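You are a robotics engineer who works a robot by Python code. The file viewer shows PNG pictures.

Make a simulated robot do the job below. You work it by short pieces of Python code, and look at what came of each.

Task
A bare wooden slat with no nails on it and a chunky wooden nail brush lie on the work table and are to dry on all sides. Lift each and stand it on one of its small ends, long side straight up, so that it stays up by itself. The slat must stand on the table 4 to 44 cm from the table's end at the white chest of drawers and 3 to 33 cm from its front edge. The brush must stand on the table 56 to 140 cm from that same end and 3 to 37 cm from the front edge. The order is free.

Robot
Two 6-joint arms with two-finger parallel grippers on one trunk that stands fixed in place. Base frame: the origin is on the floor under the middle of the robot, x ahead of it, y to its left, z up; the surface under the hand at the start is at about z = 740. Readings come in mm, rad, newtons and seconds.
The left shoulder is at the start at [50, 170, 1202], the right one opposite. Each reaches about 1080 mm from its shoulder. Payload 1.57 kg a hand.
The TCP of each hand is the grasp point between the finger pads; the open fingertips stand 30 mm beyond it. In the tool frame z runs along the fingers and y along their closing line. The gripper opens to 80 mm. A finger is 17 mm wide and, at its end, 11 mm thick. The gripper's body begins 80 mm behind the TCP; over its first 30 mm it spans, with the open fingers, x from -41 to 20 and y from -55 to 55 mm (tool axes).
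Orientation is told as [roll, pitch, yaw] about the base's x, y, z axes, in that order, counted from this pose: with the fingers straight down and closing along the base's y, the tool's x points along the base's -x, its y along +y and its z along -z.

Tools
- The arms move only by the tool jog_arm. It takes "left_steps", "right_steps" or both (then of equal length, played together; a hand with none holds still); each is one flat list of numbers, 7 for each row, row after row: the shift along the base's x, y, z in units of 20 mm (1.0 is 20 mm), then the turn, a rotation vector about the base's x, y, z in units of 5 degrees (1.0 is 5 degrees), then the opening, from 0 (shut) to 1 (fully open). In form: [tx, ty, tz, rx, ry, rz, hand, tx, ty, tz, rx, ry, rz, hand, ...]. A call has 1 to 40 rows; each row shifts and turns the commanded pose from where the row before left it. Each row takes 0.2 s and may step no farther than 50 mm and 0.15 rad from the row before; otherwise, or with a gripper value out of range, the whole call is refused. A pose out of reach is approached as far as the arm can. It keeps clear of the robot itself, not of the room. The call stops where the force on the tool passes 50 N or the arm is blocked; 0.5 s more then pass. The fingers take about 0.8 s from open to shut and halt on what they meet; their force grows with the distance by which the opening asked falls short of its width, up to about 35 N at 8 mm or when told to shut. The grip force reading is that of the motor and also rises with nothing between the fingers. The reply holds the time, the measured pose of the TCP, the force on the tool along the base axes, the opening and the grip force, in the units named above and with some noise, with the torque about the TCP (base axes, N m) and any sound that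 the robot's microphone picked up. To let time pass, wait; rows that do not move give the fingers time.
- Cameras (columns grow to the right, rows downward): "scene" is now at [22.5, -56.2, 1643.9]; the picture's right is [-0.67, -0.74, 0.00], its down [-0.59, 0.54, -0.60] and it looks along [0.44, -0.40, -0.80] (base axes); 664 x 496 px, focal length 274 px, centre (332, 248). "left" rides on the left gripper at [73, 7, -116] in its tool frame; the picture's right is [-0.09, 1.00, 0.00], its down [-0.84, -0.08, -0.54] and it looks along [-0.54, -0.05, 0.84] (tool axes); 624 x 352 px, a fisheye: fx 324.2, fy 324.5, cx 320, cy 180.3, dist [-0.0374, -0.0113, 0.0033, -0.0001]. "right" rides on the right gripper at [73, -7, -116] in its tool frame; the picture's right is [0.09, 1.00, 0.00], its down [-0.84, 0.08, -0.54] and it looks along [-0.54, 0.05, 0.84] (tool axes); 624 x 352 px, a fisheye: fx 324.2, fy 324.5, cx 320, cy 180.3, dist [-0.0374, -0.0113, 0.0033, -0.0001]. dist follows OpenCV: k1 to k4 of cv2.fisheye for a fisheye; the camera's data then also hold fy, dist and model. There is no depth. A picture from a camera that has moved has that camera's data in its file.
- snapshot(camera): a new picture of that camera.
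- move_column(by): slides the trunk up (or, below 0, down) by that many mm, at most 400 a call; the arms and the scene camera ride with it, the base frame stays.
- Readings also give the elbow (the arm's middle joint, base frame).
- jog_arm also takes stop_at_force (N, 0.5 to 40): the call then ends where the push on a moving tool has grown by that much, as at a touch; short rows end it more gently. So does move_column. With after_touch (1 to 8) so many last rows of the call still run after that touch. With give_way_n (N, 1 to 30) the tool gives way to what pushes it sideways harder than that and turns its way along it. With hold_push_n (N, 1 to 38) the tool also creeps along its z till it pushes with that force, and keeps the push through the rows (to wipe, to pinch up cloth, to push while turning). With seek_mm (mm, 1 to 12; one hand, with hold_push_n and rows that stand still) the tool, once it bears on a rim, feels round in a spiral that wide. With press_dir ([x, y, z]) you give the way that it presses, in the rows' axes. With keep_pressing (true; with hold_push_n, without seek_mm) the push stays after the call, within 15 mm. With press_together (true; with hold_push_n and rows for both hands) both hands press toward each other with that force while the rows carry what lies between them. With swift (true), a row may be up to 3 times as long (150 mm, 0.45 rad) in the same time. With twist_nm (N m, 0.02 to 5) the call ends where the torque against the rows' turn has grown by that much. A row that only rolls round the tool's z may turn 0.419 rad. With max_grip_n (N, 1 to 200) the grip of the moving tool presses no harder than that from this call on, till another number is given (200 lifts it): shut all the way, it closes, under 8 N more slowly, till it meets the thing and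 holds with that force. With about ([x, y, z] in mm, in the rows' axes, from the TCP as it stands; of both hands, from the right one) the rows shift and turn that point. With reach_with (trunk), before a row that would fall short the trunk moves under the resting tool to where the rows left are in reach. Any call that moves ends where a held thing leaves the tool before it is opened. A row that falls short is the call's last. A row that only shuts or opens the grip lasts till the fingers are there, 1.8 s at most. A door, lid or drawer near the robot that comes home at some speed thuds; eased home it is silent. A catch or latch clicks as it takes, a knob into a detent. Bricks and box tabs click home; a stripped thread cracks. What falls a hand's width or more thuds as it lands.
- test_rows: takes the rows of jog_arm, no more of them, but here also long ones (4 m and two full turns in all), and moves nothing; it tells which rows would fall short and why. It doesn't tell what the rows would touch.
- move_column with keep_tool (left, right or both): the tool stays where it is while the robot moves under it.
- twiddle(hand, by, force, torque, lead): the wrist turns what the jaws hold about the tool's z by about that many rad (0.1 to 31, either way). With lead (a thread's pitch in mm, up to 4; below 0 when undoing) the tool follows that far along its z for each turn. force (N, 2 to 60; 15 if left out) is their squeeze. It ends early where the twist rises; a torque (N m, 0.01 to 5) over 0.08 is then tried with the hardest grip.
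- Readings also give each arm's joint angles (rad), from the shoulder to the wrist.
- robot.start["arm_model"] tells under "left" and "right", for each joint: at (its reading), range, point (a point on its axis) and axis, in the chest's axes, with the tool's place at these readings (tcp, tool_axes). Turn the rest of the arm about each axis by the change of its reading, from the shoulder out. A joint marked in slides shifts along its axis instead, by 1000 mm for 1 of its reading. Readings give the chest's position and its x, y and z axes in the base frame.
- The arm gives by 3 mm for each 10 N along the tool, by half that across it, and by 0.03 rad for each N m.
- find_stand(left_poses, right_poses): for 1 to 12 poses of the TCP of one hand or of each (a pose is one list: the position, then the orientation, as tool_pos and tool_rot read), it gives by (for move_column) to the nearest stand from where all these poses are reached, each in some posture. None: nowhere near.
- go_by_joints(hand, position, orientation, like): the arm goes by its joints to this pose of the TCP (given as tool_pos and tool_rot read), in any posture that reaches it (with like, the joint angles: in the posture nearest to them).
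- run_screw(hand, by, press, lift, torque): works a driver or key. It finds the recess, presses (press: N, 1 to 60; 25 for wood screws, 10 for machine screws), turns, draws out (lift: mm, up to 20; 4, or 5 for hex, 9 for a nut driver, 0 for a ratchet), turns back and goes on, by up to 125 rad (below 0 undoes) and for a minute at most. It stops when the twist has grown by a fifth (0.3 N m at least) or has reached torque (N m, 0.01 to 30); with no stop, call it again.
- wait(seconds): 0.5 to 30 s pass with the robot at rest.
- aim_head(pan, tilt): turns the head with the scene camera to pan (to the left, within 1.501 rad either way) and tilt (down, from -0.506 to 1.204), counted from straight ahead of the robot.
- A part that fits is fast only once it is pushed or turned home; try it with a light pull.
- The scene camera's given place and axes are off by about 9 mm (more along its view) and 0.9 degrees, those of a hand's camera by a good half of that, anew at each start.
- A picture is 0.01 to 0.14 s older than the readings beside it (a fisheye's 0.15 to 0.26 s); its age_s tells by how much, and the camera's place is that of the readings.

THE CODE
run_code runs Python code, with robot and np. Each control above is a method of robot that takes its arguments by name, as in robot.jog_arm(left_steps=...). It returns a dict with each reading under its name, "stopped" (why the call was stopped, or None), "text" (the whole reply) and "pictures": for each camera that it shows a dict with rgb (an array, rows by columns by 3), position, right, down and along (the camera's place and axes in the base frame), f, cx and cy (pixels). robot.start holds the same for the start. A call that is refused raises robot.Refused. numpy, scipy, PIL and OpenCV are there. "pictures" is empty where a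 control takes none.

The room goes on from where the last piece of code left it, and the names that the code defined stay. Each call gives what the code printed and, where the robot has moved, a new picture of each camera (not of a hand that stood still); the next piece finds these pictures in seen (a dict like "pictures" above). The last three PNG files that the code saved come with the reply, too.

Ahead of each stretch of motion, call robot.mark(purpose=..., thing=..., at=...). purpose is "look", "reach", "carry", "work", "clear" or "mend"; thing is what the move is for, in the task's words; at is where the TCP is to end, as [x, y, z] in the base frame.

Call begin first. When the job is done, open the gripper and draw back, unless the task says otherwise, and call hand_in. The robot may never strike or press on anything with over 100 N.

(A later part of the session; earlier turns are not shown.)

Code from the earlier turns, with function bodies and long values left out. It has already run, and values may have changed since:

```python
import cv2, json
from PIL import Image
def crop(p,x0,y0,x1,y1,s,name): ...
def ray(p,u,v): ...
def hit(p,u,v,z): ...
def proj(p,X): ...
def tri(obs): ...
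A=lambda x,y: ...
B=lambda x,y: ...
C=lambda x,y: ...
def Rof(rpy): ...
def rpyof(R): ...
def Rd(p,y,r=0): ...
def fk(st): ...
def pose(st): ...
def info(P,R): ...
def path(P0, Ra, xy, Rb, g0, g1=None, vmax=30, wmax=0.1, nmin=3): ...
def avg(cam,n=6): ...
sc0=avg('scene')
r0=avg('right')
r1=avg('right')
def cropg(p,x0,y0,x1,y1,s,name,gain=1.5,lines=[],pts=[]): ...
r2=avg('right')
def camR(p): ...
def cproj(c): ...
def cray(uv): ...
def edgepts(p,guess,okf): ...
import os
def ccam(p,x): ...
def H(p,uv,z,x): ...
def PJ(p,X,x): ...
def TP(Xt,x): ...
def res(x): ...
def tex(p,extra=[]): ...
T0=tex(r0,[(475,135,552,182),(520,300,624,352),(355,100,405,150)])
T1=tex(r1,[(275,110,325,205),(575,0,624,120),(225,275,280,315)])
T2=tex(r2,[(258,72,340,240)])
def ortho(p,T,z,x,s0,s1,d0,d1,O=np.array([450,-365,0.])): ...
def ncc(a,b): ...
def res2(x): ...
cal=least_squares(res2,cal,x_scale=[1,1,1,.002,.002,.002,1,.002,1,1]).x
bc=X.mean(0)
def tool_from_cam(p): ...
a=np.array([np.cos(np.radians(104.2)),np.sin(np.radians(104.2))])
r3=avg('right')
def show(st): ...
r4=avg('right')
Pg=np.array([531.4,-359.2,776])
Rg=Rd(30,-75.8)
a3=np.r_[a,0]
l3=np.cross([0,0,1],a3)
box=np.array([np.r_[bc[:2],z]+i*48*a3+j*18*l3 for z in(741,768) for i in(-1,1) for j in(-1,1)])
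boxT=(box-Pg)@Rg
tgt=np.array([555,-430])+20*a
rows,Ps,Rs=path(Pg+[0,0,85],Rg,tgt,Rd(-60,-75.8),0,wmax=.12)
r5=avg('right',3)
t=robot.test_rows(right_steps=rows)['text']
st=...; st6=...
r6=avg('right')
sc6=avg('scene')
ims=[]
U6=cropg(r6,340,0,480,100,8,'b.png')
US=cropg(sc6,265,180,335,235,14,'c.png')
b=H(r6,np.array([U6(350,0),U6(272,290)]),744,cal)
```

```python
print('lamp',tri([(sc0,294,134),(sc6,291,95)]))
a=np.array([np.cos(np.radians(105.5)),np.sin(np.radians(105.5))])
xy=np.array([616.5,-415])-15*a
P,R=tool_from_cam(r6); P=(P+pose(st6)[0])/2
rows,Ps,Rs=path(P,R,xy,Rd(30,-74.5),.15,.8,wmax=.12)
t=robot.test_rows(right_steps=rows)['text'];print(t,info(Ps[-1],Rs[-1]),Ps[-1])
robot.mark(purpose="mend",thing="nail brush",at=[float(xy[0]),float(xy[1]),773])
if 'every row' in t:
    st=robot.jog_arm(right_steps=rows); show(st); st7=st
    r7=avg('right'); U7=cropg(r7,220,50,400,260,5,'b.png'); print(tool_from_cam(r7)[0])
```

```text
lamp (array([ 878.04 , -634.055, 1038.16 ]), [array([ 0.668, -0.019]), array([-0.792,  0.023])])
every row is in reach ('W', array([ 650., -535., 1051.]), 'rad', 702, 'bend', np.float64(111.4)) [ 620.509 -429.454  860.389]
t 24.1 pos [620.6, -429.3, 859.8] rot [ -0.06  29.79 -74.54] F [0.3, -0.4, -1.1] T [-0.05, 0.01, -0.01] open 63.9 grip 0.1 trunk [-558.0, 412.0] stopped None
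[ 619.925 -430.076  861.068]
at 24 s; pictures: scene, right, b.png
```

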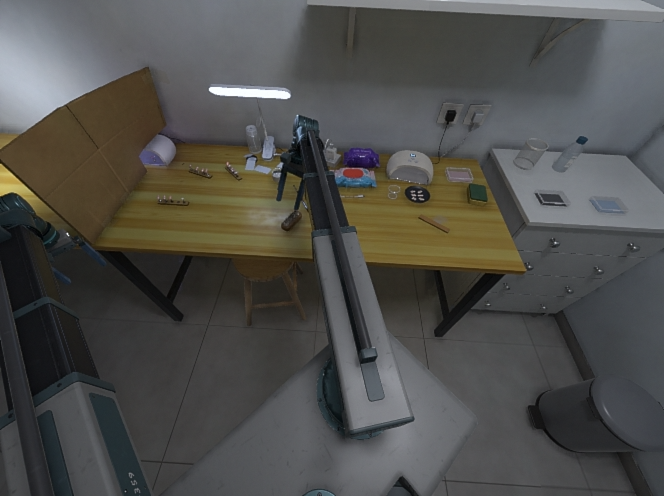

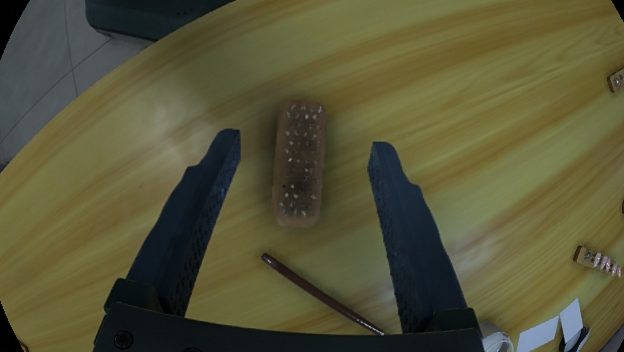

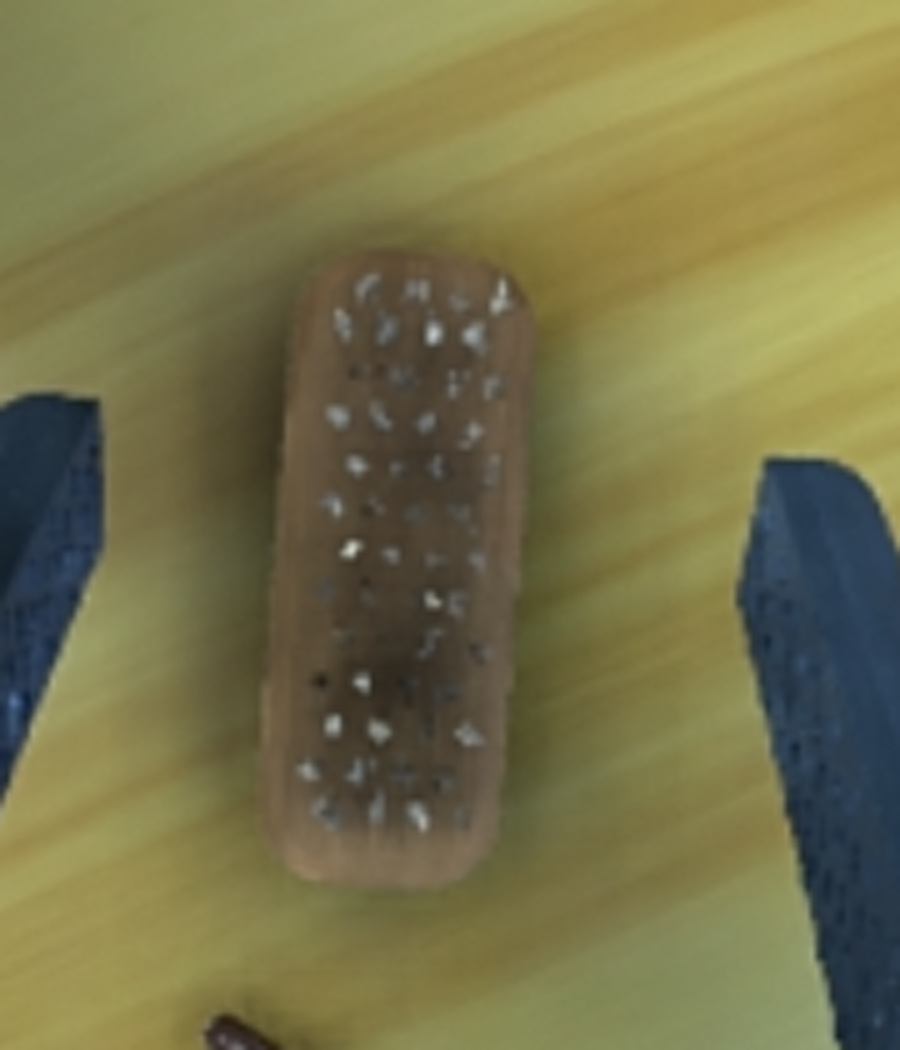

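```python
P=np.array([620.4,-429.6,860.4])
for z in(752,756,760):
    X=H(r7,np.array([U7(415,250),U7(378,888),U7(288,350),U7(259,790),U7(534,350),U7(501,790)]),z,cal)
    c=(X[0]+X[1])/2; c2=X[2:].mean(0); l=np.array([a[1],-a[0]])
    print(z,'L',np.linalg.norm(X[0]-X[1]).round(1),'w',np.linalg.norm(X[2]-X[4]).round(1),[np.degrees(np.arctan2(*(X[i]-X[i+1])[1::-1])).round(1) for i in(2,4)],'along',(c-P)[:2]@a,'lat',(c2-P)[:2]@l)
T3=tex(r3,[(250,40,362,270)]);T5=tex(r5,[(250,40,362,270)]);T7=tex(r7,[(262,90,335,235),(560,230,624,352)]);T6=tex(r6,[(365,0,460,80),(0,120,624,352),(215,40,290,80)])
for z in range(732,750,2):
    o={k:ortho(p,T,z,cal,-200,500,0,320) for k,p,T in((0,r0,T0),(1,r1,T1),(2,r2,T2),(3,r3,T3),(5,r5,T5),(6,r6,T6),(7,r7,T7))}
    print(z,[(i,j,round(float(ncc(o[i],o[j])),3)) for i,j in((1,3),(3,5),(3,7),(5,7),(6,7),(1,6),(0,7))])
```

```text
752 L 96.3 w 36.8 [np.float64(106.4), np.float64(106.1)] along 6.69778778542096 lat -4.0180233891724715
756 L 94.7 w 36.2 [np.float64(106.4), np.float64(106.1)] along 6.744923709343251 lat -3.976637377230174
760 L 93.1 w 35.6 [np.float64(106.4), np.float64(106.1)] along 6.792059633265542 lat -3.935251365287891
732 [(1, 3, 0.732), (3, 5, 0.854), (3, 7, 0.336), (5, 7, 0.632), (6, 7, -0.062), (1, 6, 0.086), (0, 7, 0.849)]
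734 [(1, 3, 0.794), (3, 5, 0.893), (3, 7, 0.518), (5, 7, 0.768), (6, 7, 0.106), (1, 6, 0.23), (0, 7, 0.877)]
736 [(1, 3, 0.853), (3, 5, 0.927), (3, 7, 0.714), (5, 7, 0.882), (6, 7, 0.346), (1, 6, 0.418), (0, 7, 0.902)]
738 [(1, 3, 0.901), (3, 5, 0.954), (3, 7, 0.884), (5, 7, 0.952), (6, 7, 0.64), (1, 6, 0.632), (0, 7, 0.922)]
740 [(1, 3, 0.93), (3, 5, 0.973), (3, 7, 0.961), (5, 7, 0.963), (6, 7, 0.881), (1, 6, 0.82), (0, 7, 0.934)]
742 [(1, 3, 0.936), (3, 5, 0.98), (3, 7, 0.907), (5, 7, 0.91), (6, 7, 0.915), (1, 6, 0.923), (0, 7, 0.937)]
744 [(1, 3, 0.917), (3, 5, 0.976), (3, 7, 0.745), (5, 7, 0.803), (6, 7, 0.715), (1, 6, 0.904), (0, 7, 0.934)]
746 [(1, 3, 0.877), (3, 5, 0.96), (3, 7, 0.54), (5, 7, 0.663), (6, 7, 0.421), (1, 6, 0.776), (0, 7, 0.924)]
748 [(1, 3, 0.826), (3, 5, 0.934), (3, 7, 0.344), (5, 7, 0.513), (6, 7, 0.165), (1, 6, 0.594), (0, 7, 0.91)]
at 24 s; pictures: none, as the robot has not moved
```

```python
X=H(r7,np.array([U7(415,250),U7(378,888),U7(288,350),U7(259,790),U7(534,350),U7(501,790)]),755,cal); bc=X.mean(0)
a=np.array([np.cos(np.radians(106.2)),np.sin(np.radians(106.2))]); xy=bc[:2]-14*a
rows,Ps,Rs=path(P,Rd(30,-74.5),xy,Rd(30,-73.8),.8,.7)
robot.mark(purpose="mend",thing="nail brush",at=[float(xy[0]),float(xy[1]),773])
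st=robot.jog_arm(right_steps=rows); show(st)
st=robot.move_column(by=-87.5,stop_at_force=4); show(st); st8=st
r8=avg('right'); print(xy,tool_from_cam(r8)[0]); U8=cropg(r8,210,40,400,270,4,'a.png')
```

```text
t 25.0 pos [618.8, -437.5, 860.1] rot [ -0.17  29.91 -73.91] F [-0.4, 0.4, 0.1] T [0.01, 0.02, -0.01] open 57.7 grip 0.2 trunk [-558.0, 412.0] stopped None
t 30.9 pos [618.4, -436.8, 772.1] rot [  0.06  29.85 -73.85] F [-0.3, 0.1, 0.4] T [0.04, -0.03, 0.03] open 54.8 grip 0.0 trunk [-470.0, 500.0] stopped None
[ 618.696 -437.685] [ 616.624 -438.715  772.858]
at 31 s; pictures: scene, right, left, a.png
```

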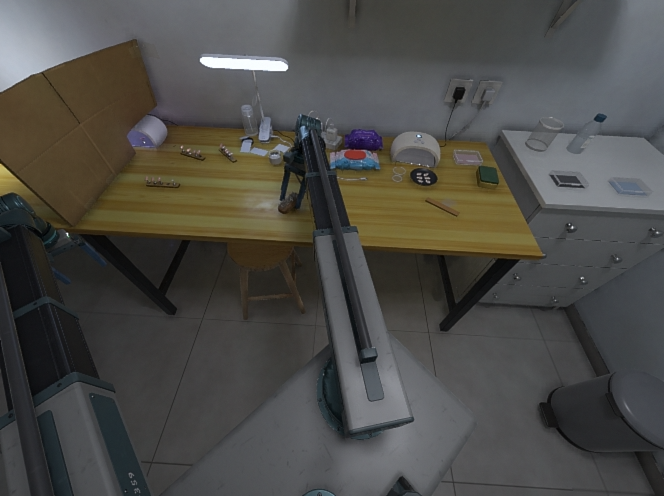

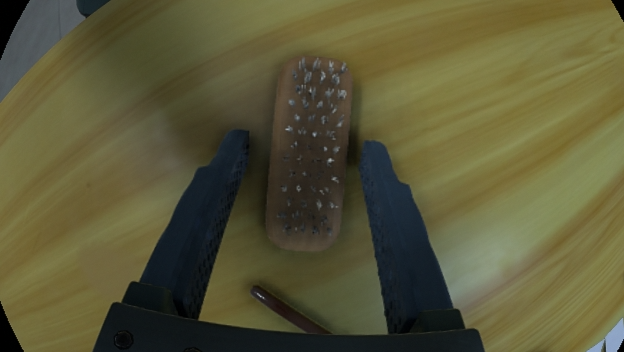

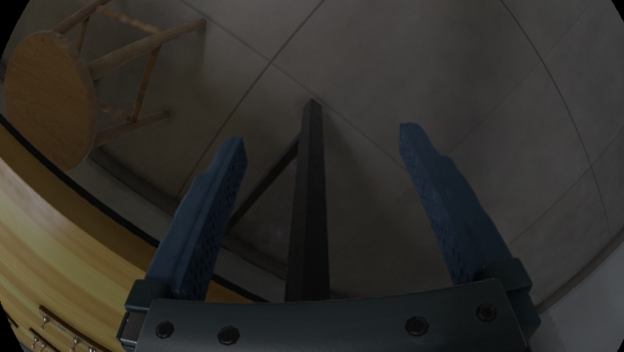

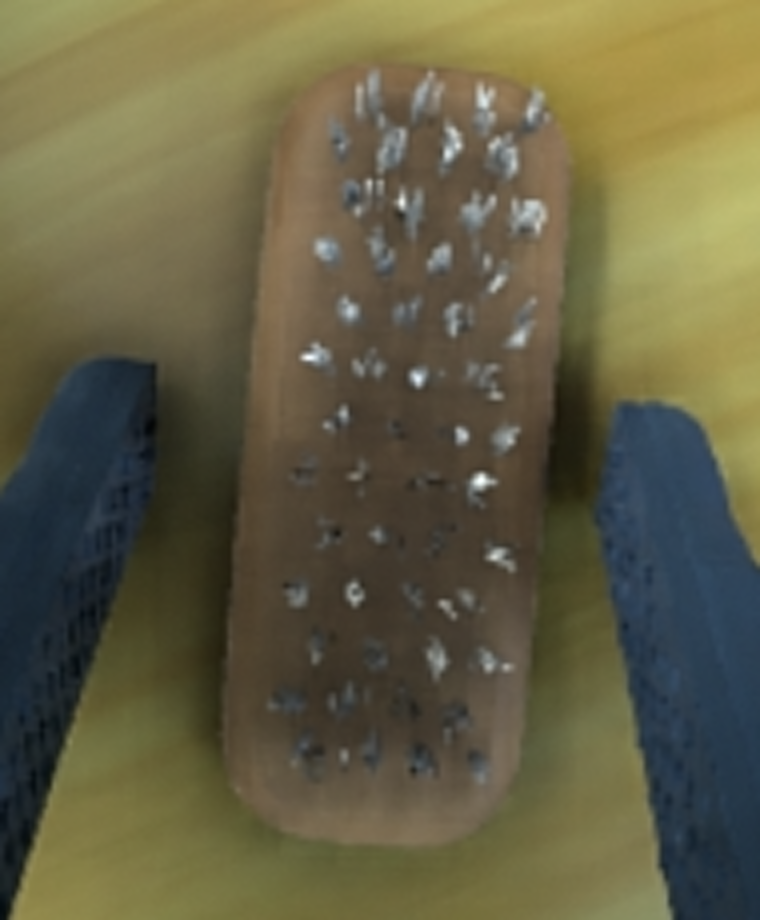

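```python
st=robot.jog_arm(right_steps=[0,0,0,0,0,0,0],max_grip_n=200); show(st); st9=st
r9=avg('right')
Pg=np.array([618.2,-437.6,772.5]);Rg=pose(st9)[1]
tgt=np.array([555,-430])+14*a
robot.mark(purpose="carry",thing="nail brush",at=[float(tgt[0]),float(tgt[1]),803])
st=robot.move_column(by=78); show(st); st10=st
r10=avg('right')
def flow(p,q,box):
    g=lambda p:np.clip(np.asarray(p['rgb']).mean(2)/np.asarray(p['rgb']).mean(2)[box[1]:box[3],box[0]:box[2]].mean()*100,0,255).astype(np.uint8)
    m=np.zeros((352,624),np.uint8);m[box[1]:box[3],box[0]:box[2]]=1
    pts=cv2.goodFeaturesToTrack(g(p),30,.05,6,mask=m); n,s,e=cv2.calcOpticalFlowPyrLK(g(p),g(q),pts,None,winSize=(13,13),maxLevel=1)
    d=(n-pts)[:,0]; y=pts[:,0,1]
    return np.median(d[y<120],0),np.median(d[y>170],0)
def trio(ps,name,box=(230,30,390,280),s=3):
    ims=[]
    for p in ps:
        cropg(p,*box,s,'t.png');ims.append(np.array(Image.open('t.png')))
    os.remove('t.png');Image.fromarray(np.hstack(ims)).save(name)
print(flow(r8,r9,(280,65,340,240)),flow(r9,r10,(280,65,340,240)))
trio((r8,r9,r10),'a.png')
```

```text
t 31.9 pos [618.9, -436.9, 772.4] rot [ -0.06  29.85 -73.97] F [-0.1, -0.8, -0.6] T [-0.02, -0.04, 0.06] open 35.1 grip 34.9 trunk [-470.0, 500.0] stopped None
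t 33.4 pos [617.3, -437.7, 850.4] rot [  0.23  29.97 -73.85] F [0.1, 0.3, -0.4] T [0.02, 0.03, 0.0] open 35.1 grip 34.9 trunk [-548.0, 422.0] stopped None
(array([-4.247, -1.151], dtype=float32), array([-4.031, 14.374], dtype=float32)) (array([-0.011, -0.034], dtype=float32), array([0.008, 0.058], dtype=float32))
at 33 s; pictures: scene, right, left, a.png
```

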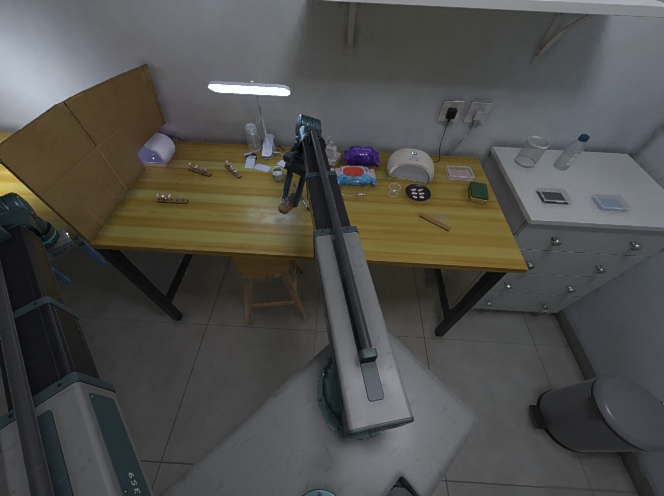

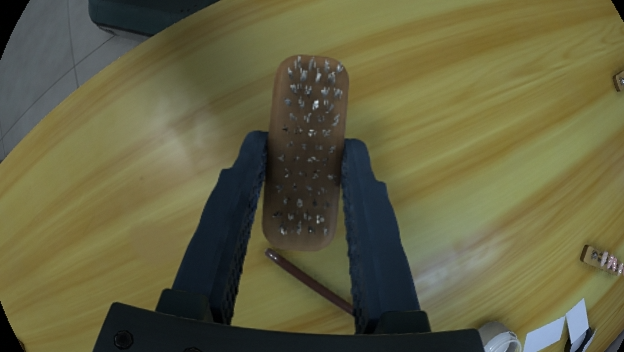

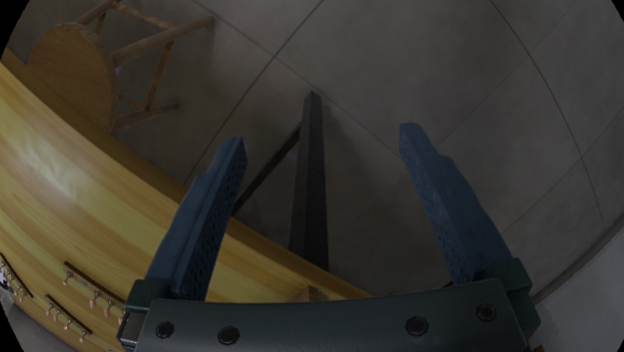

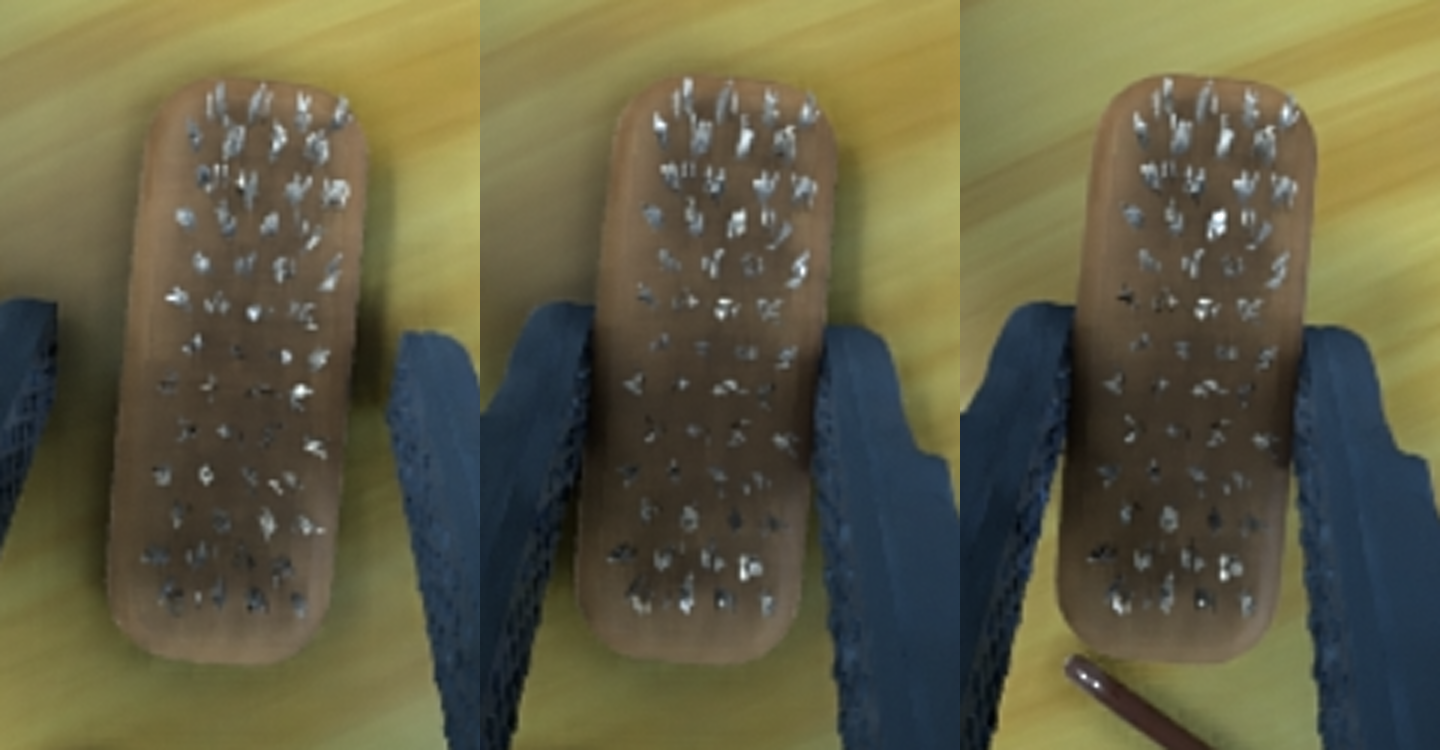

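```python
a3=np.r_[a,0];l3=np.cross([0,0,1],a3);Rg=Rd(29.9,-73.85)
box=np.array([np.r_[bc[:2],z]+i*48*a3+j*18*l3 for z in(741,769) for i in(-1,1) for j in(-1,1)]);boxT=(box-Pg)@Rg
tgt=np.array([555,-455])+22*a
rows,Ps,Rs=path(Pg+[0,0,78],Rd(30,-73.8),tgt,Rd(-60,-73.8),0,wmax=.08)
print(len(rows)//7,min((p+boxT@R.T)[:,2].min() for p,R in zip(Ps,Rs)),Ps[-1],info(Ps[-1],Rs[-1]))
robot.mark(purpose="carry",thing="nail brush",at=[float(tgt[0]),float(tgt[1]),803])
t=robot.test_rows(right_steps=rows)['text'];print(t)
if 'every row' in t:
    st=robot.jog_arm(right_steps=rows); show(st); st11=st
    r11=avg('right'); trio((r10,r11),'a.png'); print(tool_from_cam(r11)[0],np.degrees(rpyof(tool_from_cam(r11)[1])),st['right_joint angles'])
    P,R=pose(st); print(P+boxT@R.T)
```

```text
31 760.3555337128422 [ 548.862 -433.874  931.026] ('W', array([ 496., -251., 1041.]), 'rad', 453, 'bend', np.float64(67.3))
every row is in reach
t 39.7 pos [548.8, -434.3, 931.9] rot [  0.29 -59.93 -74.08] F [-0.7, -0.5, -0.1] T [0.03, 0.02, -0.01] open 35.1 grip 34.7 trunk [-548.0, 422.0] stopped None
[ 548.536 -435.478  931.997] [  0.39  -60.075 -74.073] [0.182, 0.0, 0.037, 0.014, -0.995, -1.168, 1.326]
[[ 575.267 -459.53   966.058]
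 [ 540.69  -469.552  965.999]
 [ 575.339 -459.215  870.058]
 [ 540.762 -469.237  869.999]
 [ 567.471 -432.637  966.14 ]
 [ 532.895 -442.659  966.081]
 [ 567.544 -432.322  870.14 ]
 [ 532.967 -442.344  870.082]]
at 40 s; pictures: scene, right, a.png
```

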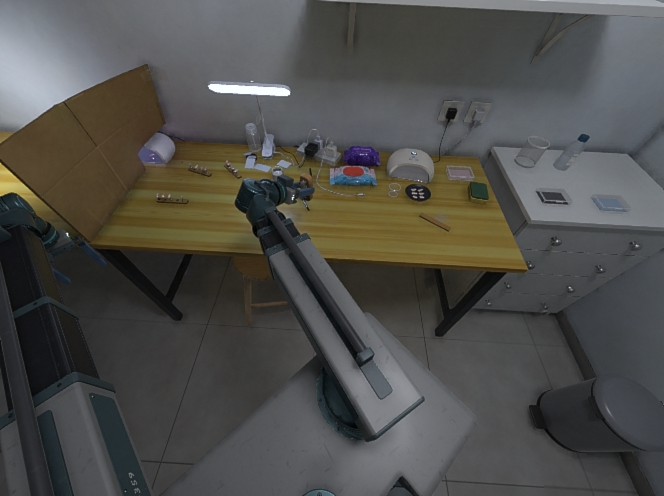

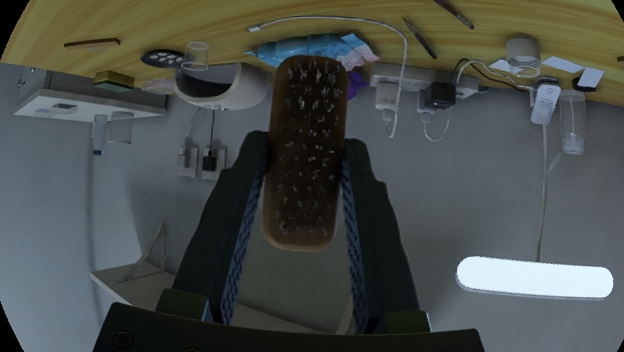

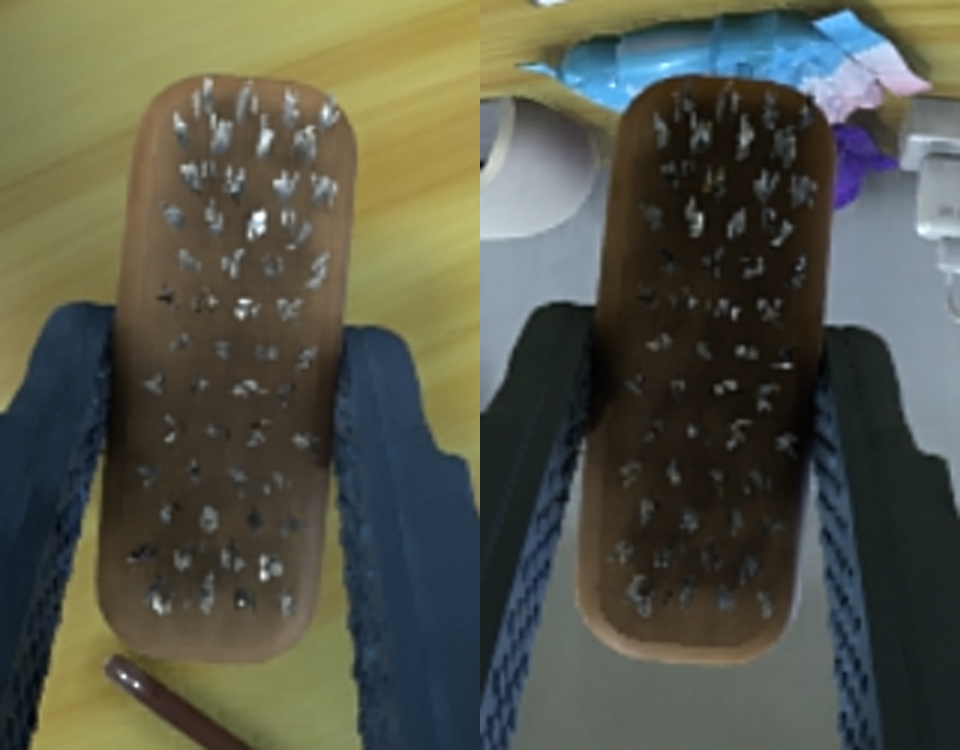

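```python
st=robot.move_column(by=-112); show(st)
r12=avg('right')
st=robot.move_column(by=-16.5,stop_at_force=2.5); show(st); st13=st
r13=avg('right'); print(tool_from_cam(r13)[0])
trio((r12,r13),'a.png',box=(240,10,390,170),s=5)
```

```text
t 41.6 pos [549.6, -434.7, 820.6] rot [  0.34 -59.99 -74.03] F [0.0, -0.2, -0.1] T [0.0, 0.0, 0.01] open 35.1 grip 35.4 trunk [-436.0, 534.0] stopped None
t 43.1 pos [549.5, -433.3, 802.5] rot [  0.34 -59.99 -73.97] F [-1.2, -0.4, -1.1] T [0.0, -0.01, 0.0] open 35.1 grip 35.5 trunk [-420.0, 550.0] stopped None
[ 548.38  -433.998  805.163]
at 43 s; pictures: scene, right, left, a.png
```

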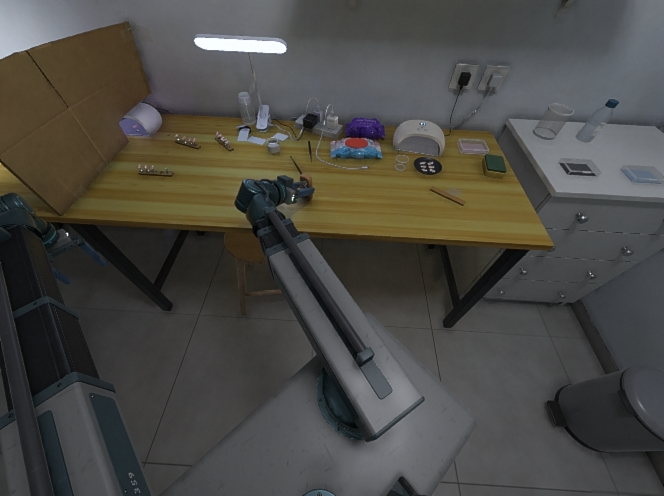

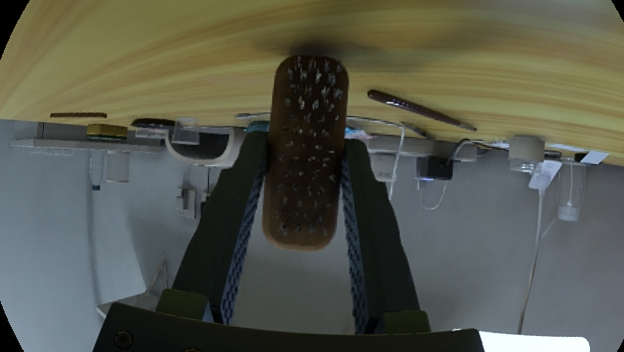

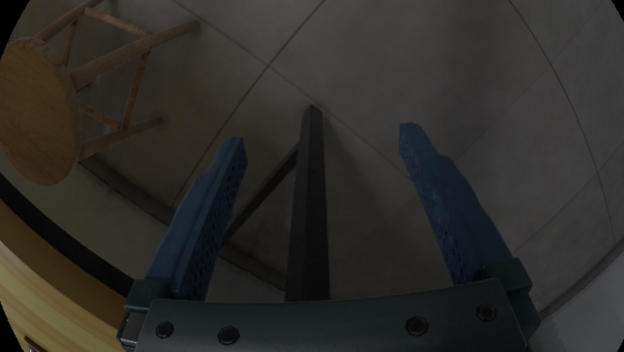

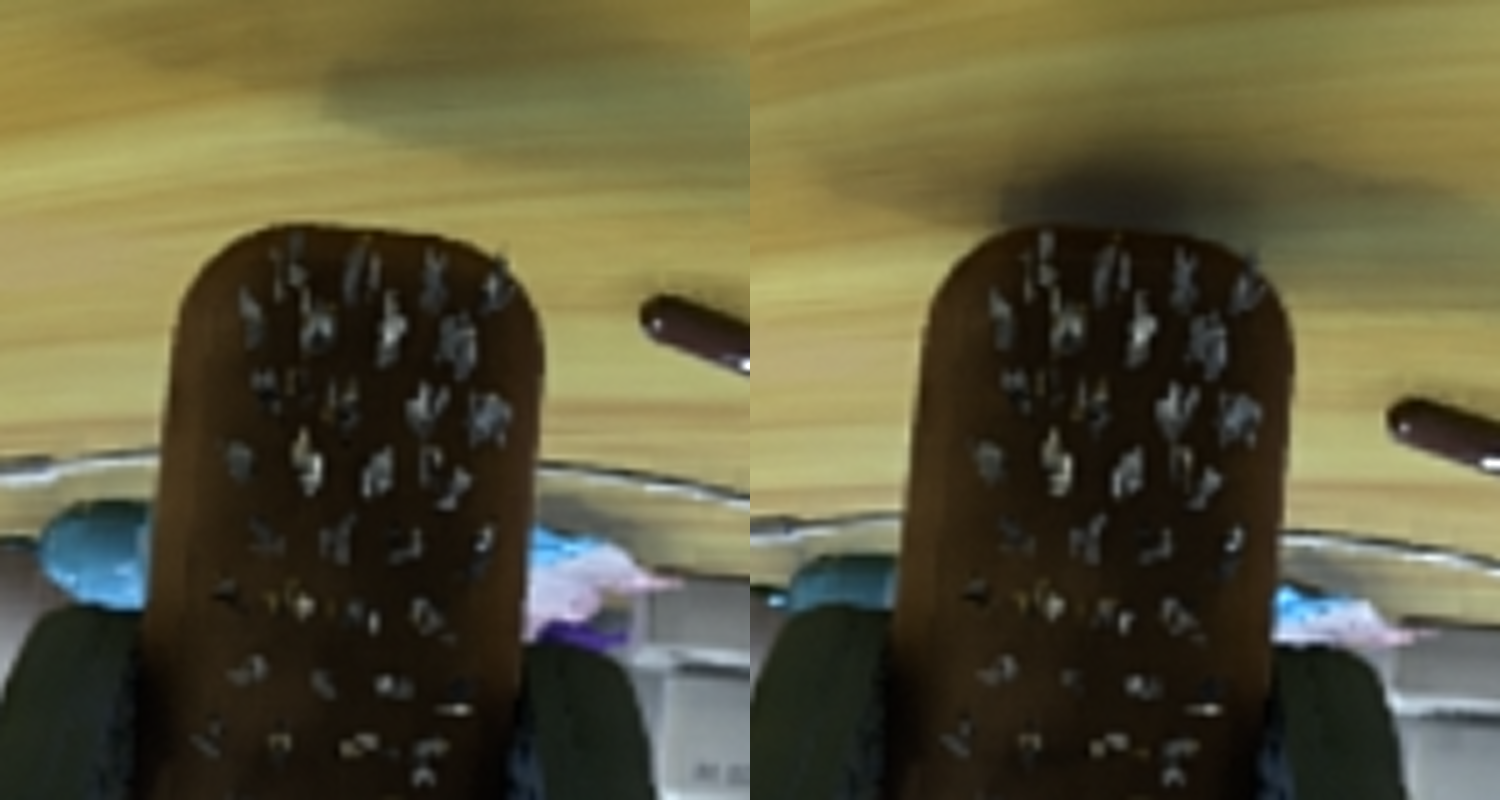

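```python
for i in range(3):
    st=robot.move_column(by=-1.5,stop_at_force=2.5); show(st)
    if st['stopped'] or st['right_wrist_force'][2]>1.2: break
st14=st; r14=avg('right'); print(tool_from_cam(r14)[0])
trio((r13,r14),'a.png',box=(240,10,390,270),s=4)
```

```text
t 44.0 pos [548.8, -433.7, 802.5] rot [  0.34 -59.99 -73.97] F [0.6, -0.4, -0.6] T [0.01, 0.02, -0.03] open 35.1 grip 35.4 trunk [-418.0, 552.0] stopped None
t 45.0 pos [549.8, -433.8, 800.7] rot [  0.4  -60.1  -73.91] F [0.3, -0.3, 1.7] T [-0.04, -0.04, -0.01] open 35.1 grip 34.7 trunk [-417.0, 553.0] stopped the force on the tool changed by as much as was asked; the commanded pose is now the measured one
  > stopped: the force on the tool changed by as much as was asked; the commanded pose is now the measured one
[ 547.623 -434.4    801.983]
at 45 s; pictures: scene, left, a.png
```

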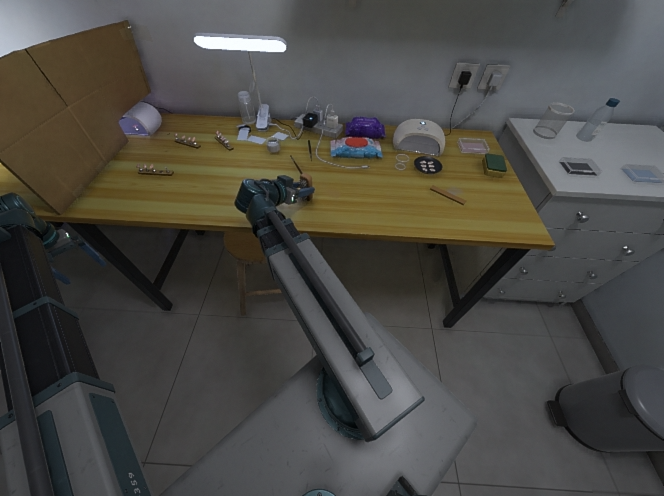

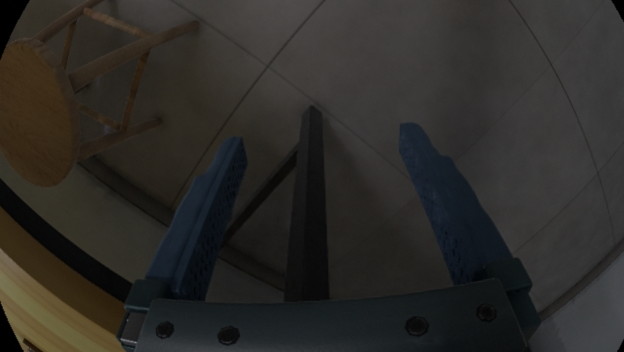

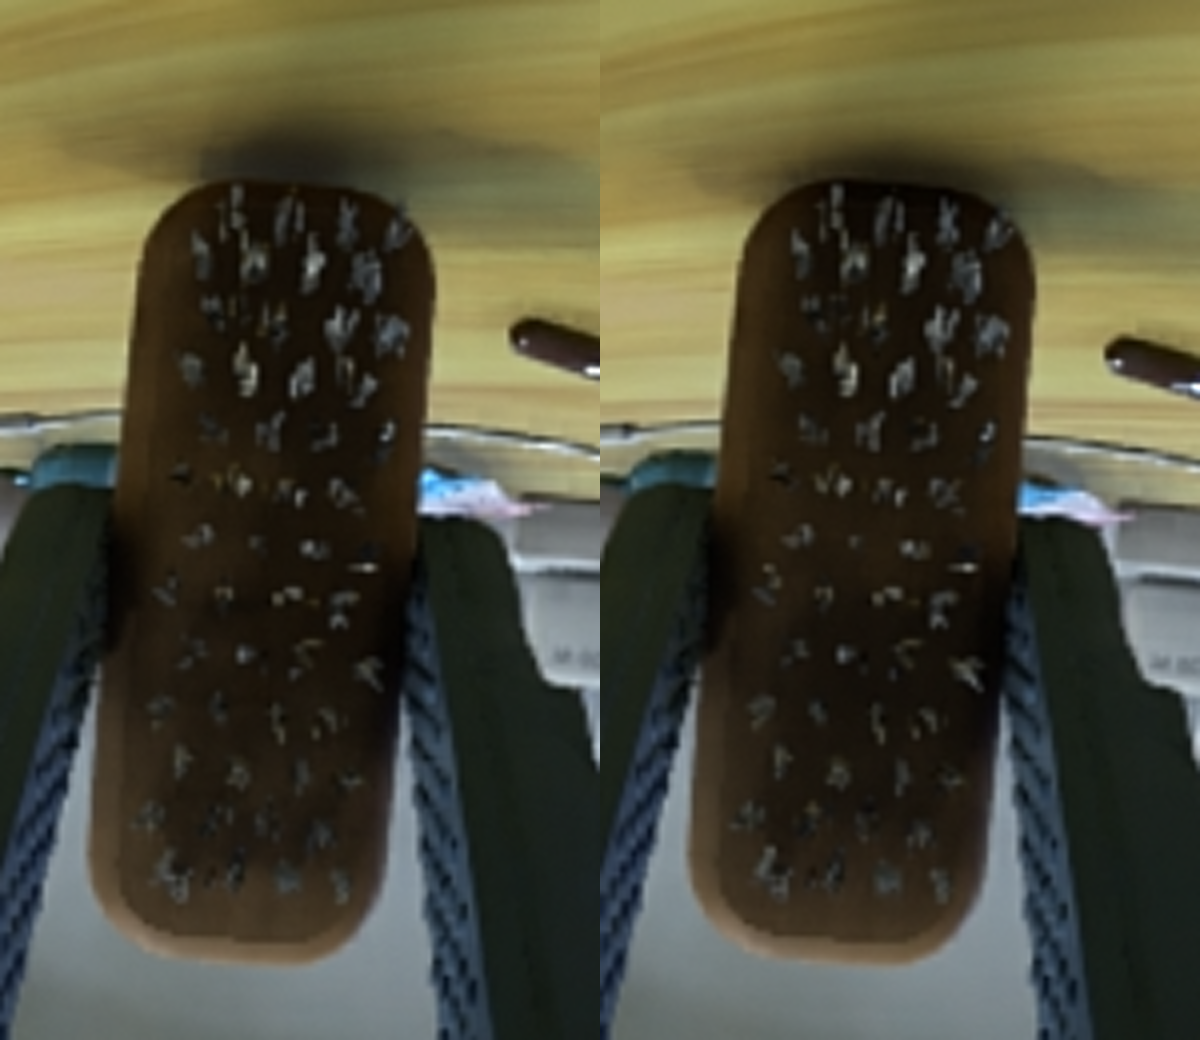

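```python
robot.mark(purpose="clear",thing="nail brush",at=[549,-434,916])
rows=[]
for g in(.40,.45,.5,.56,.64,.75,.88): rows+=[0,0,0,0,0,0,g]
st=robot.jog_arm(right_steps=rows); show(st); st15=st
r15=avg('right'); trio((r14,r15),'a.png',box=(220,10,400,270),s=4)
```

```text
t 47.3 pos [549.7, -433.5, 801.0] rot [  0.34 -60.22 -73.85] F [-0.6, -0.3, 0.2] T [0.03, 0.01, 0.02] open 69.6 grip 0.1 trunk [-417.0, 553.0] stopped None
at 47 s; pictures: scene, right, a.png
```

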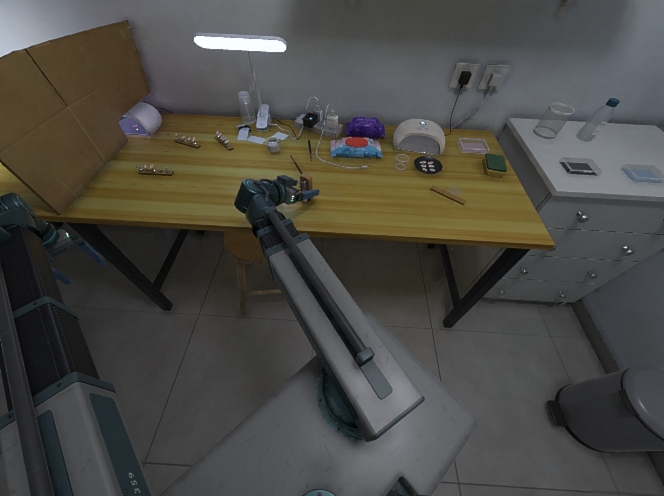

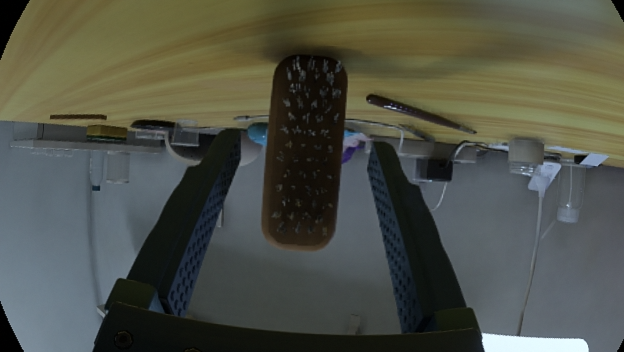

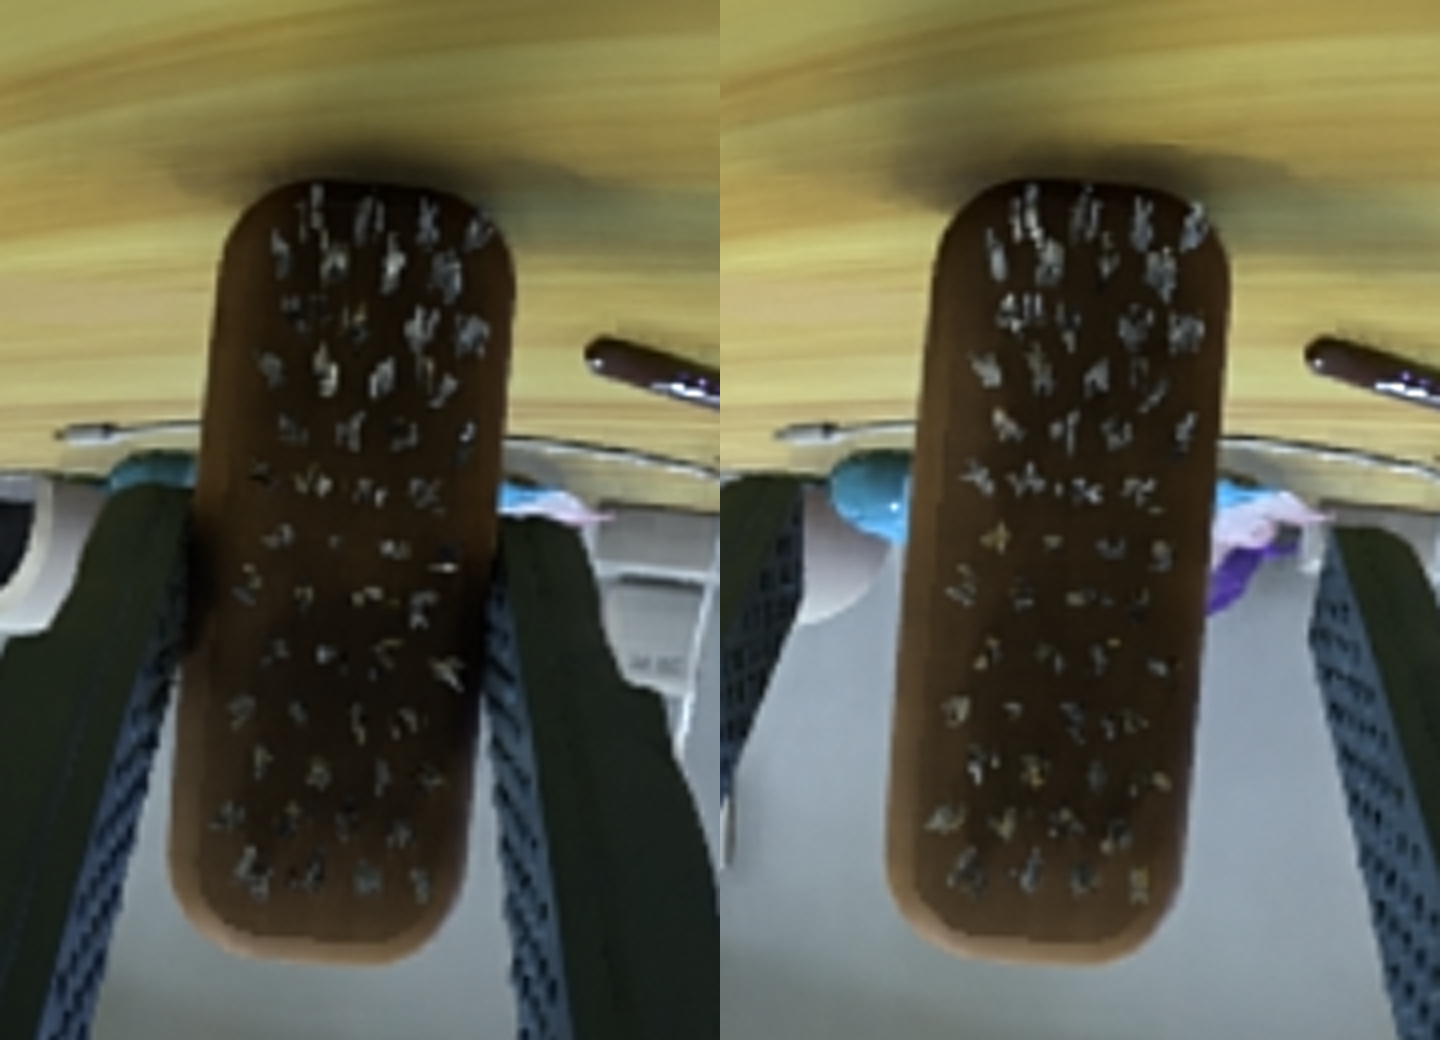

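```python
sc15=avg('scene')
Ua=cropg(r6,60,120,135,155,14,'a.png'); Ub=cropg(sc15,420,175,475,215,18,'b.png')
print(H(r11,np.array([[65,45],[119,41]]),744,cal))
print('scene pen',hit(sc0,*B(962,523),743),'corner',hit(sc0,*A(1024,850),740),'slat',hit(sc0,395+240/16-.5,225+245/16-.5,746),hit(sc0,395+653/16-.5,225+475/16-.5,746))
a=-np.array([np.cos(np.radians(8)),np.sin(np.radians(8))]); xy=np.array([268,-811])-20*a
P,R=pose(st15)
for up in(110,130):
    rows,Ps,Rs=path(P+[0,0,up],R,xy,Rd(24,8),.88,.5,vmax=40,wmax=.13)
    pts=np.array([[x,y,z] for x in(-9,9) for y in(-55,0,55) for z in(30,0,-40,-80)]+[[100,0,-116]])
    dm=[];dc=[]
    for p,Rr in zip(Ps,Rs):
        X=p+pts@Rr.T
        dm.append(np.hypot(np.maximum(np.linalg.norm(X[:,:2]-[552,-452],axis=1)-23,0),np.maximum(X[:,2]-836,0)).min())
        dc.append(np.hypot(np.maximum(np.linalg.norm(X[:,:2]-[466,-834],axis=1)-25,0),np.maximum(X[:,2]-810,0)).min())
    print(up,len(rows)//7,min(dm),min(dc),Ps[:,2].min(),info(Ps[-1],Rs[-1]))
print(robot.test_rows(right_steps=rows)['text'])
```

```text
[[ 205.266 -836.373  744.   ]
 [ 325.478 -826.26   744.   ]]
scene pen [ 626.155 -480.256  743.   ] corner [ -48.505 -840.712  740.   ] slat [ 330.832 -776.39   746.   ] [ 214.74  -794.228  746.   ]
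110 24 15.065708725857963 91.42295601386037 805.6811729771142 ('W', array([ 376., -796., 1020.]), 'rad', 706, 'bend', np.float64(97.8))
130 24 28.479098044851888 91.42295601386037 825.6811729771143 ('W', array([ 376., -796., 1040.]), 'rad', 706, 'bend', np.float64(97.8))
every row is in reach
at 47 s; pictures: scene, a.png, b.png
```

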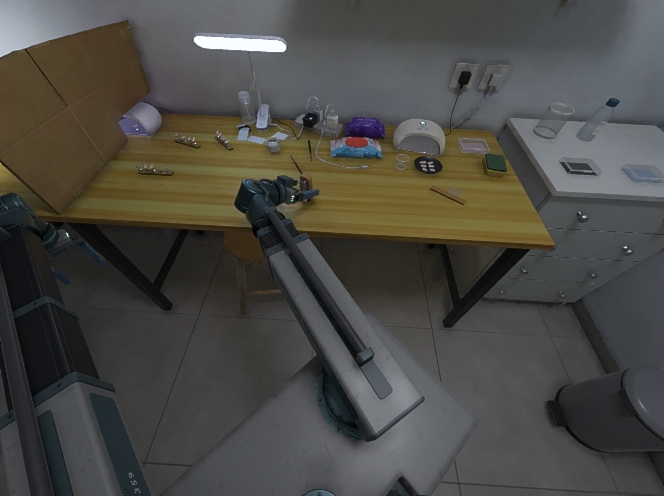

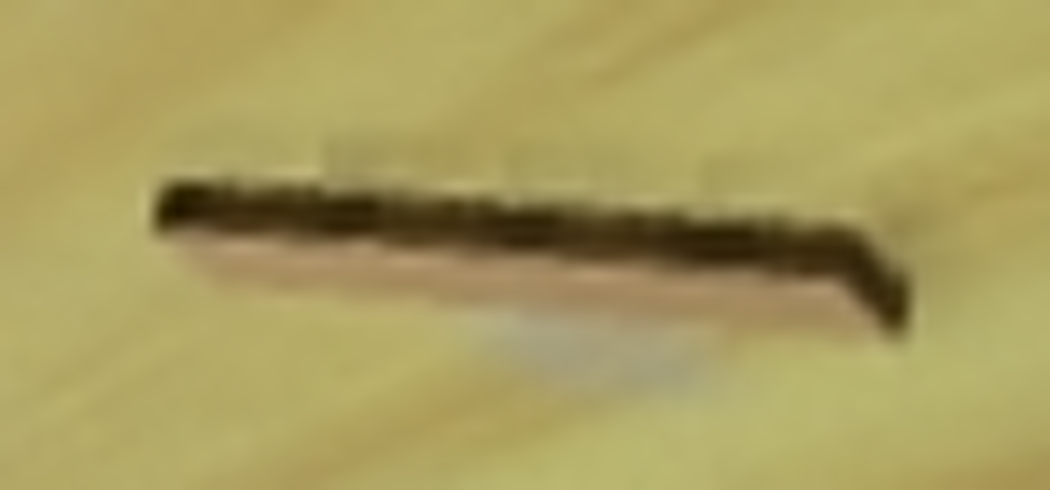

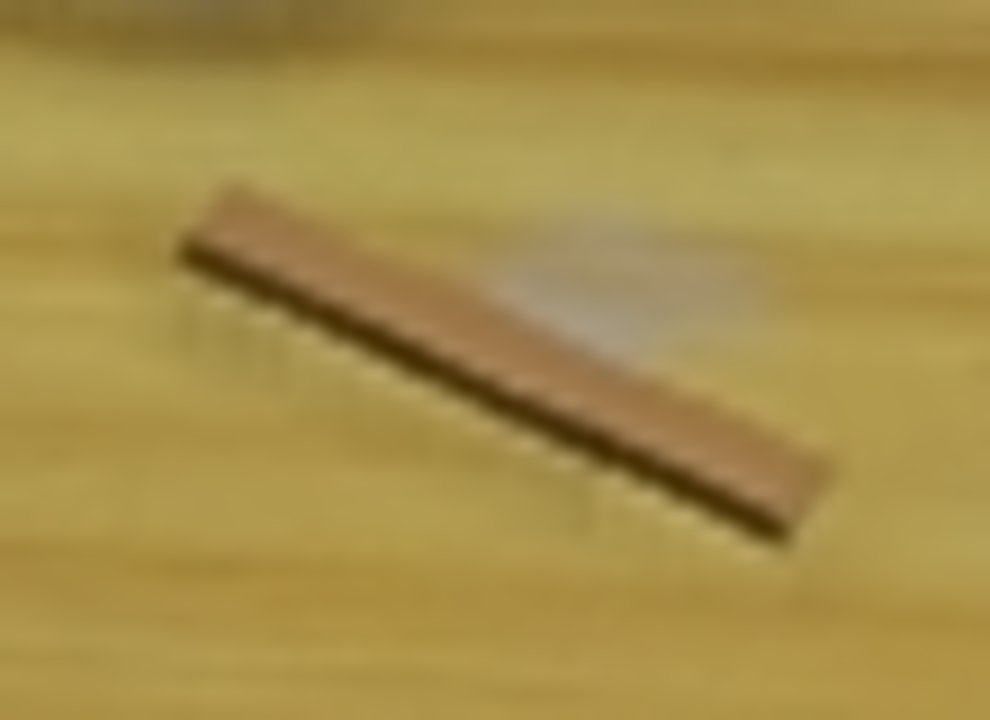

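```python
robot.mark(purpose="clear",thing="nail brush",at=[549,-434,951])
st=robot.move_column(by=150); show(st)
P,R=pose(st); xy=np.array([268,-813])-20*a
rows,Ps,Rs=path(P,R,xy,Rd(24,8),.87,.5,vmax=40,wmax=.13)
robot.mark(purpose="reach",thing="bare wooden slat",at=[float(xy[0]),float(xy[1]),772])
st=robot.jog_arm(right_steps=rows); show(st); st16=st
r16=avg('right'); print(tool_from_cam(r16)[0],np.degrees(rpyof(tool_from_cam(r16)[1])),st['right_joint angles'])
U16=cropg(r16,230,20,380,230,5,'a.png')
```

```text
t 49.6 pos [549.3, -434.4, 951.1] rot [  0.29 -60.16 -73.85] F [0.6, -0.6, 0.7] T [-0.01, -0.01, 0.03] open 69.6 grip 0.1 trunk [-567.0, 403.0] stopped None
t 55.1 pos [289.0, -811.0, 859.0] rot [ 0.29 24.18  8.02] F [-0.7, -0.1, 0.1] T [0.0, 0.02, 0.01] open 39.9 grip 0.1 trunk [-567.0, 403.0] stopped None
[ 287.169 -810.183  860.356] [ 0.248 24.135  8.005] [1.091, 0.0, 0.164, 0.143, -0.4, -1.712, -1.258]
at 55 s; pictures: scene, right, left, a.png
```

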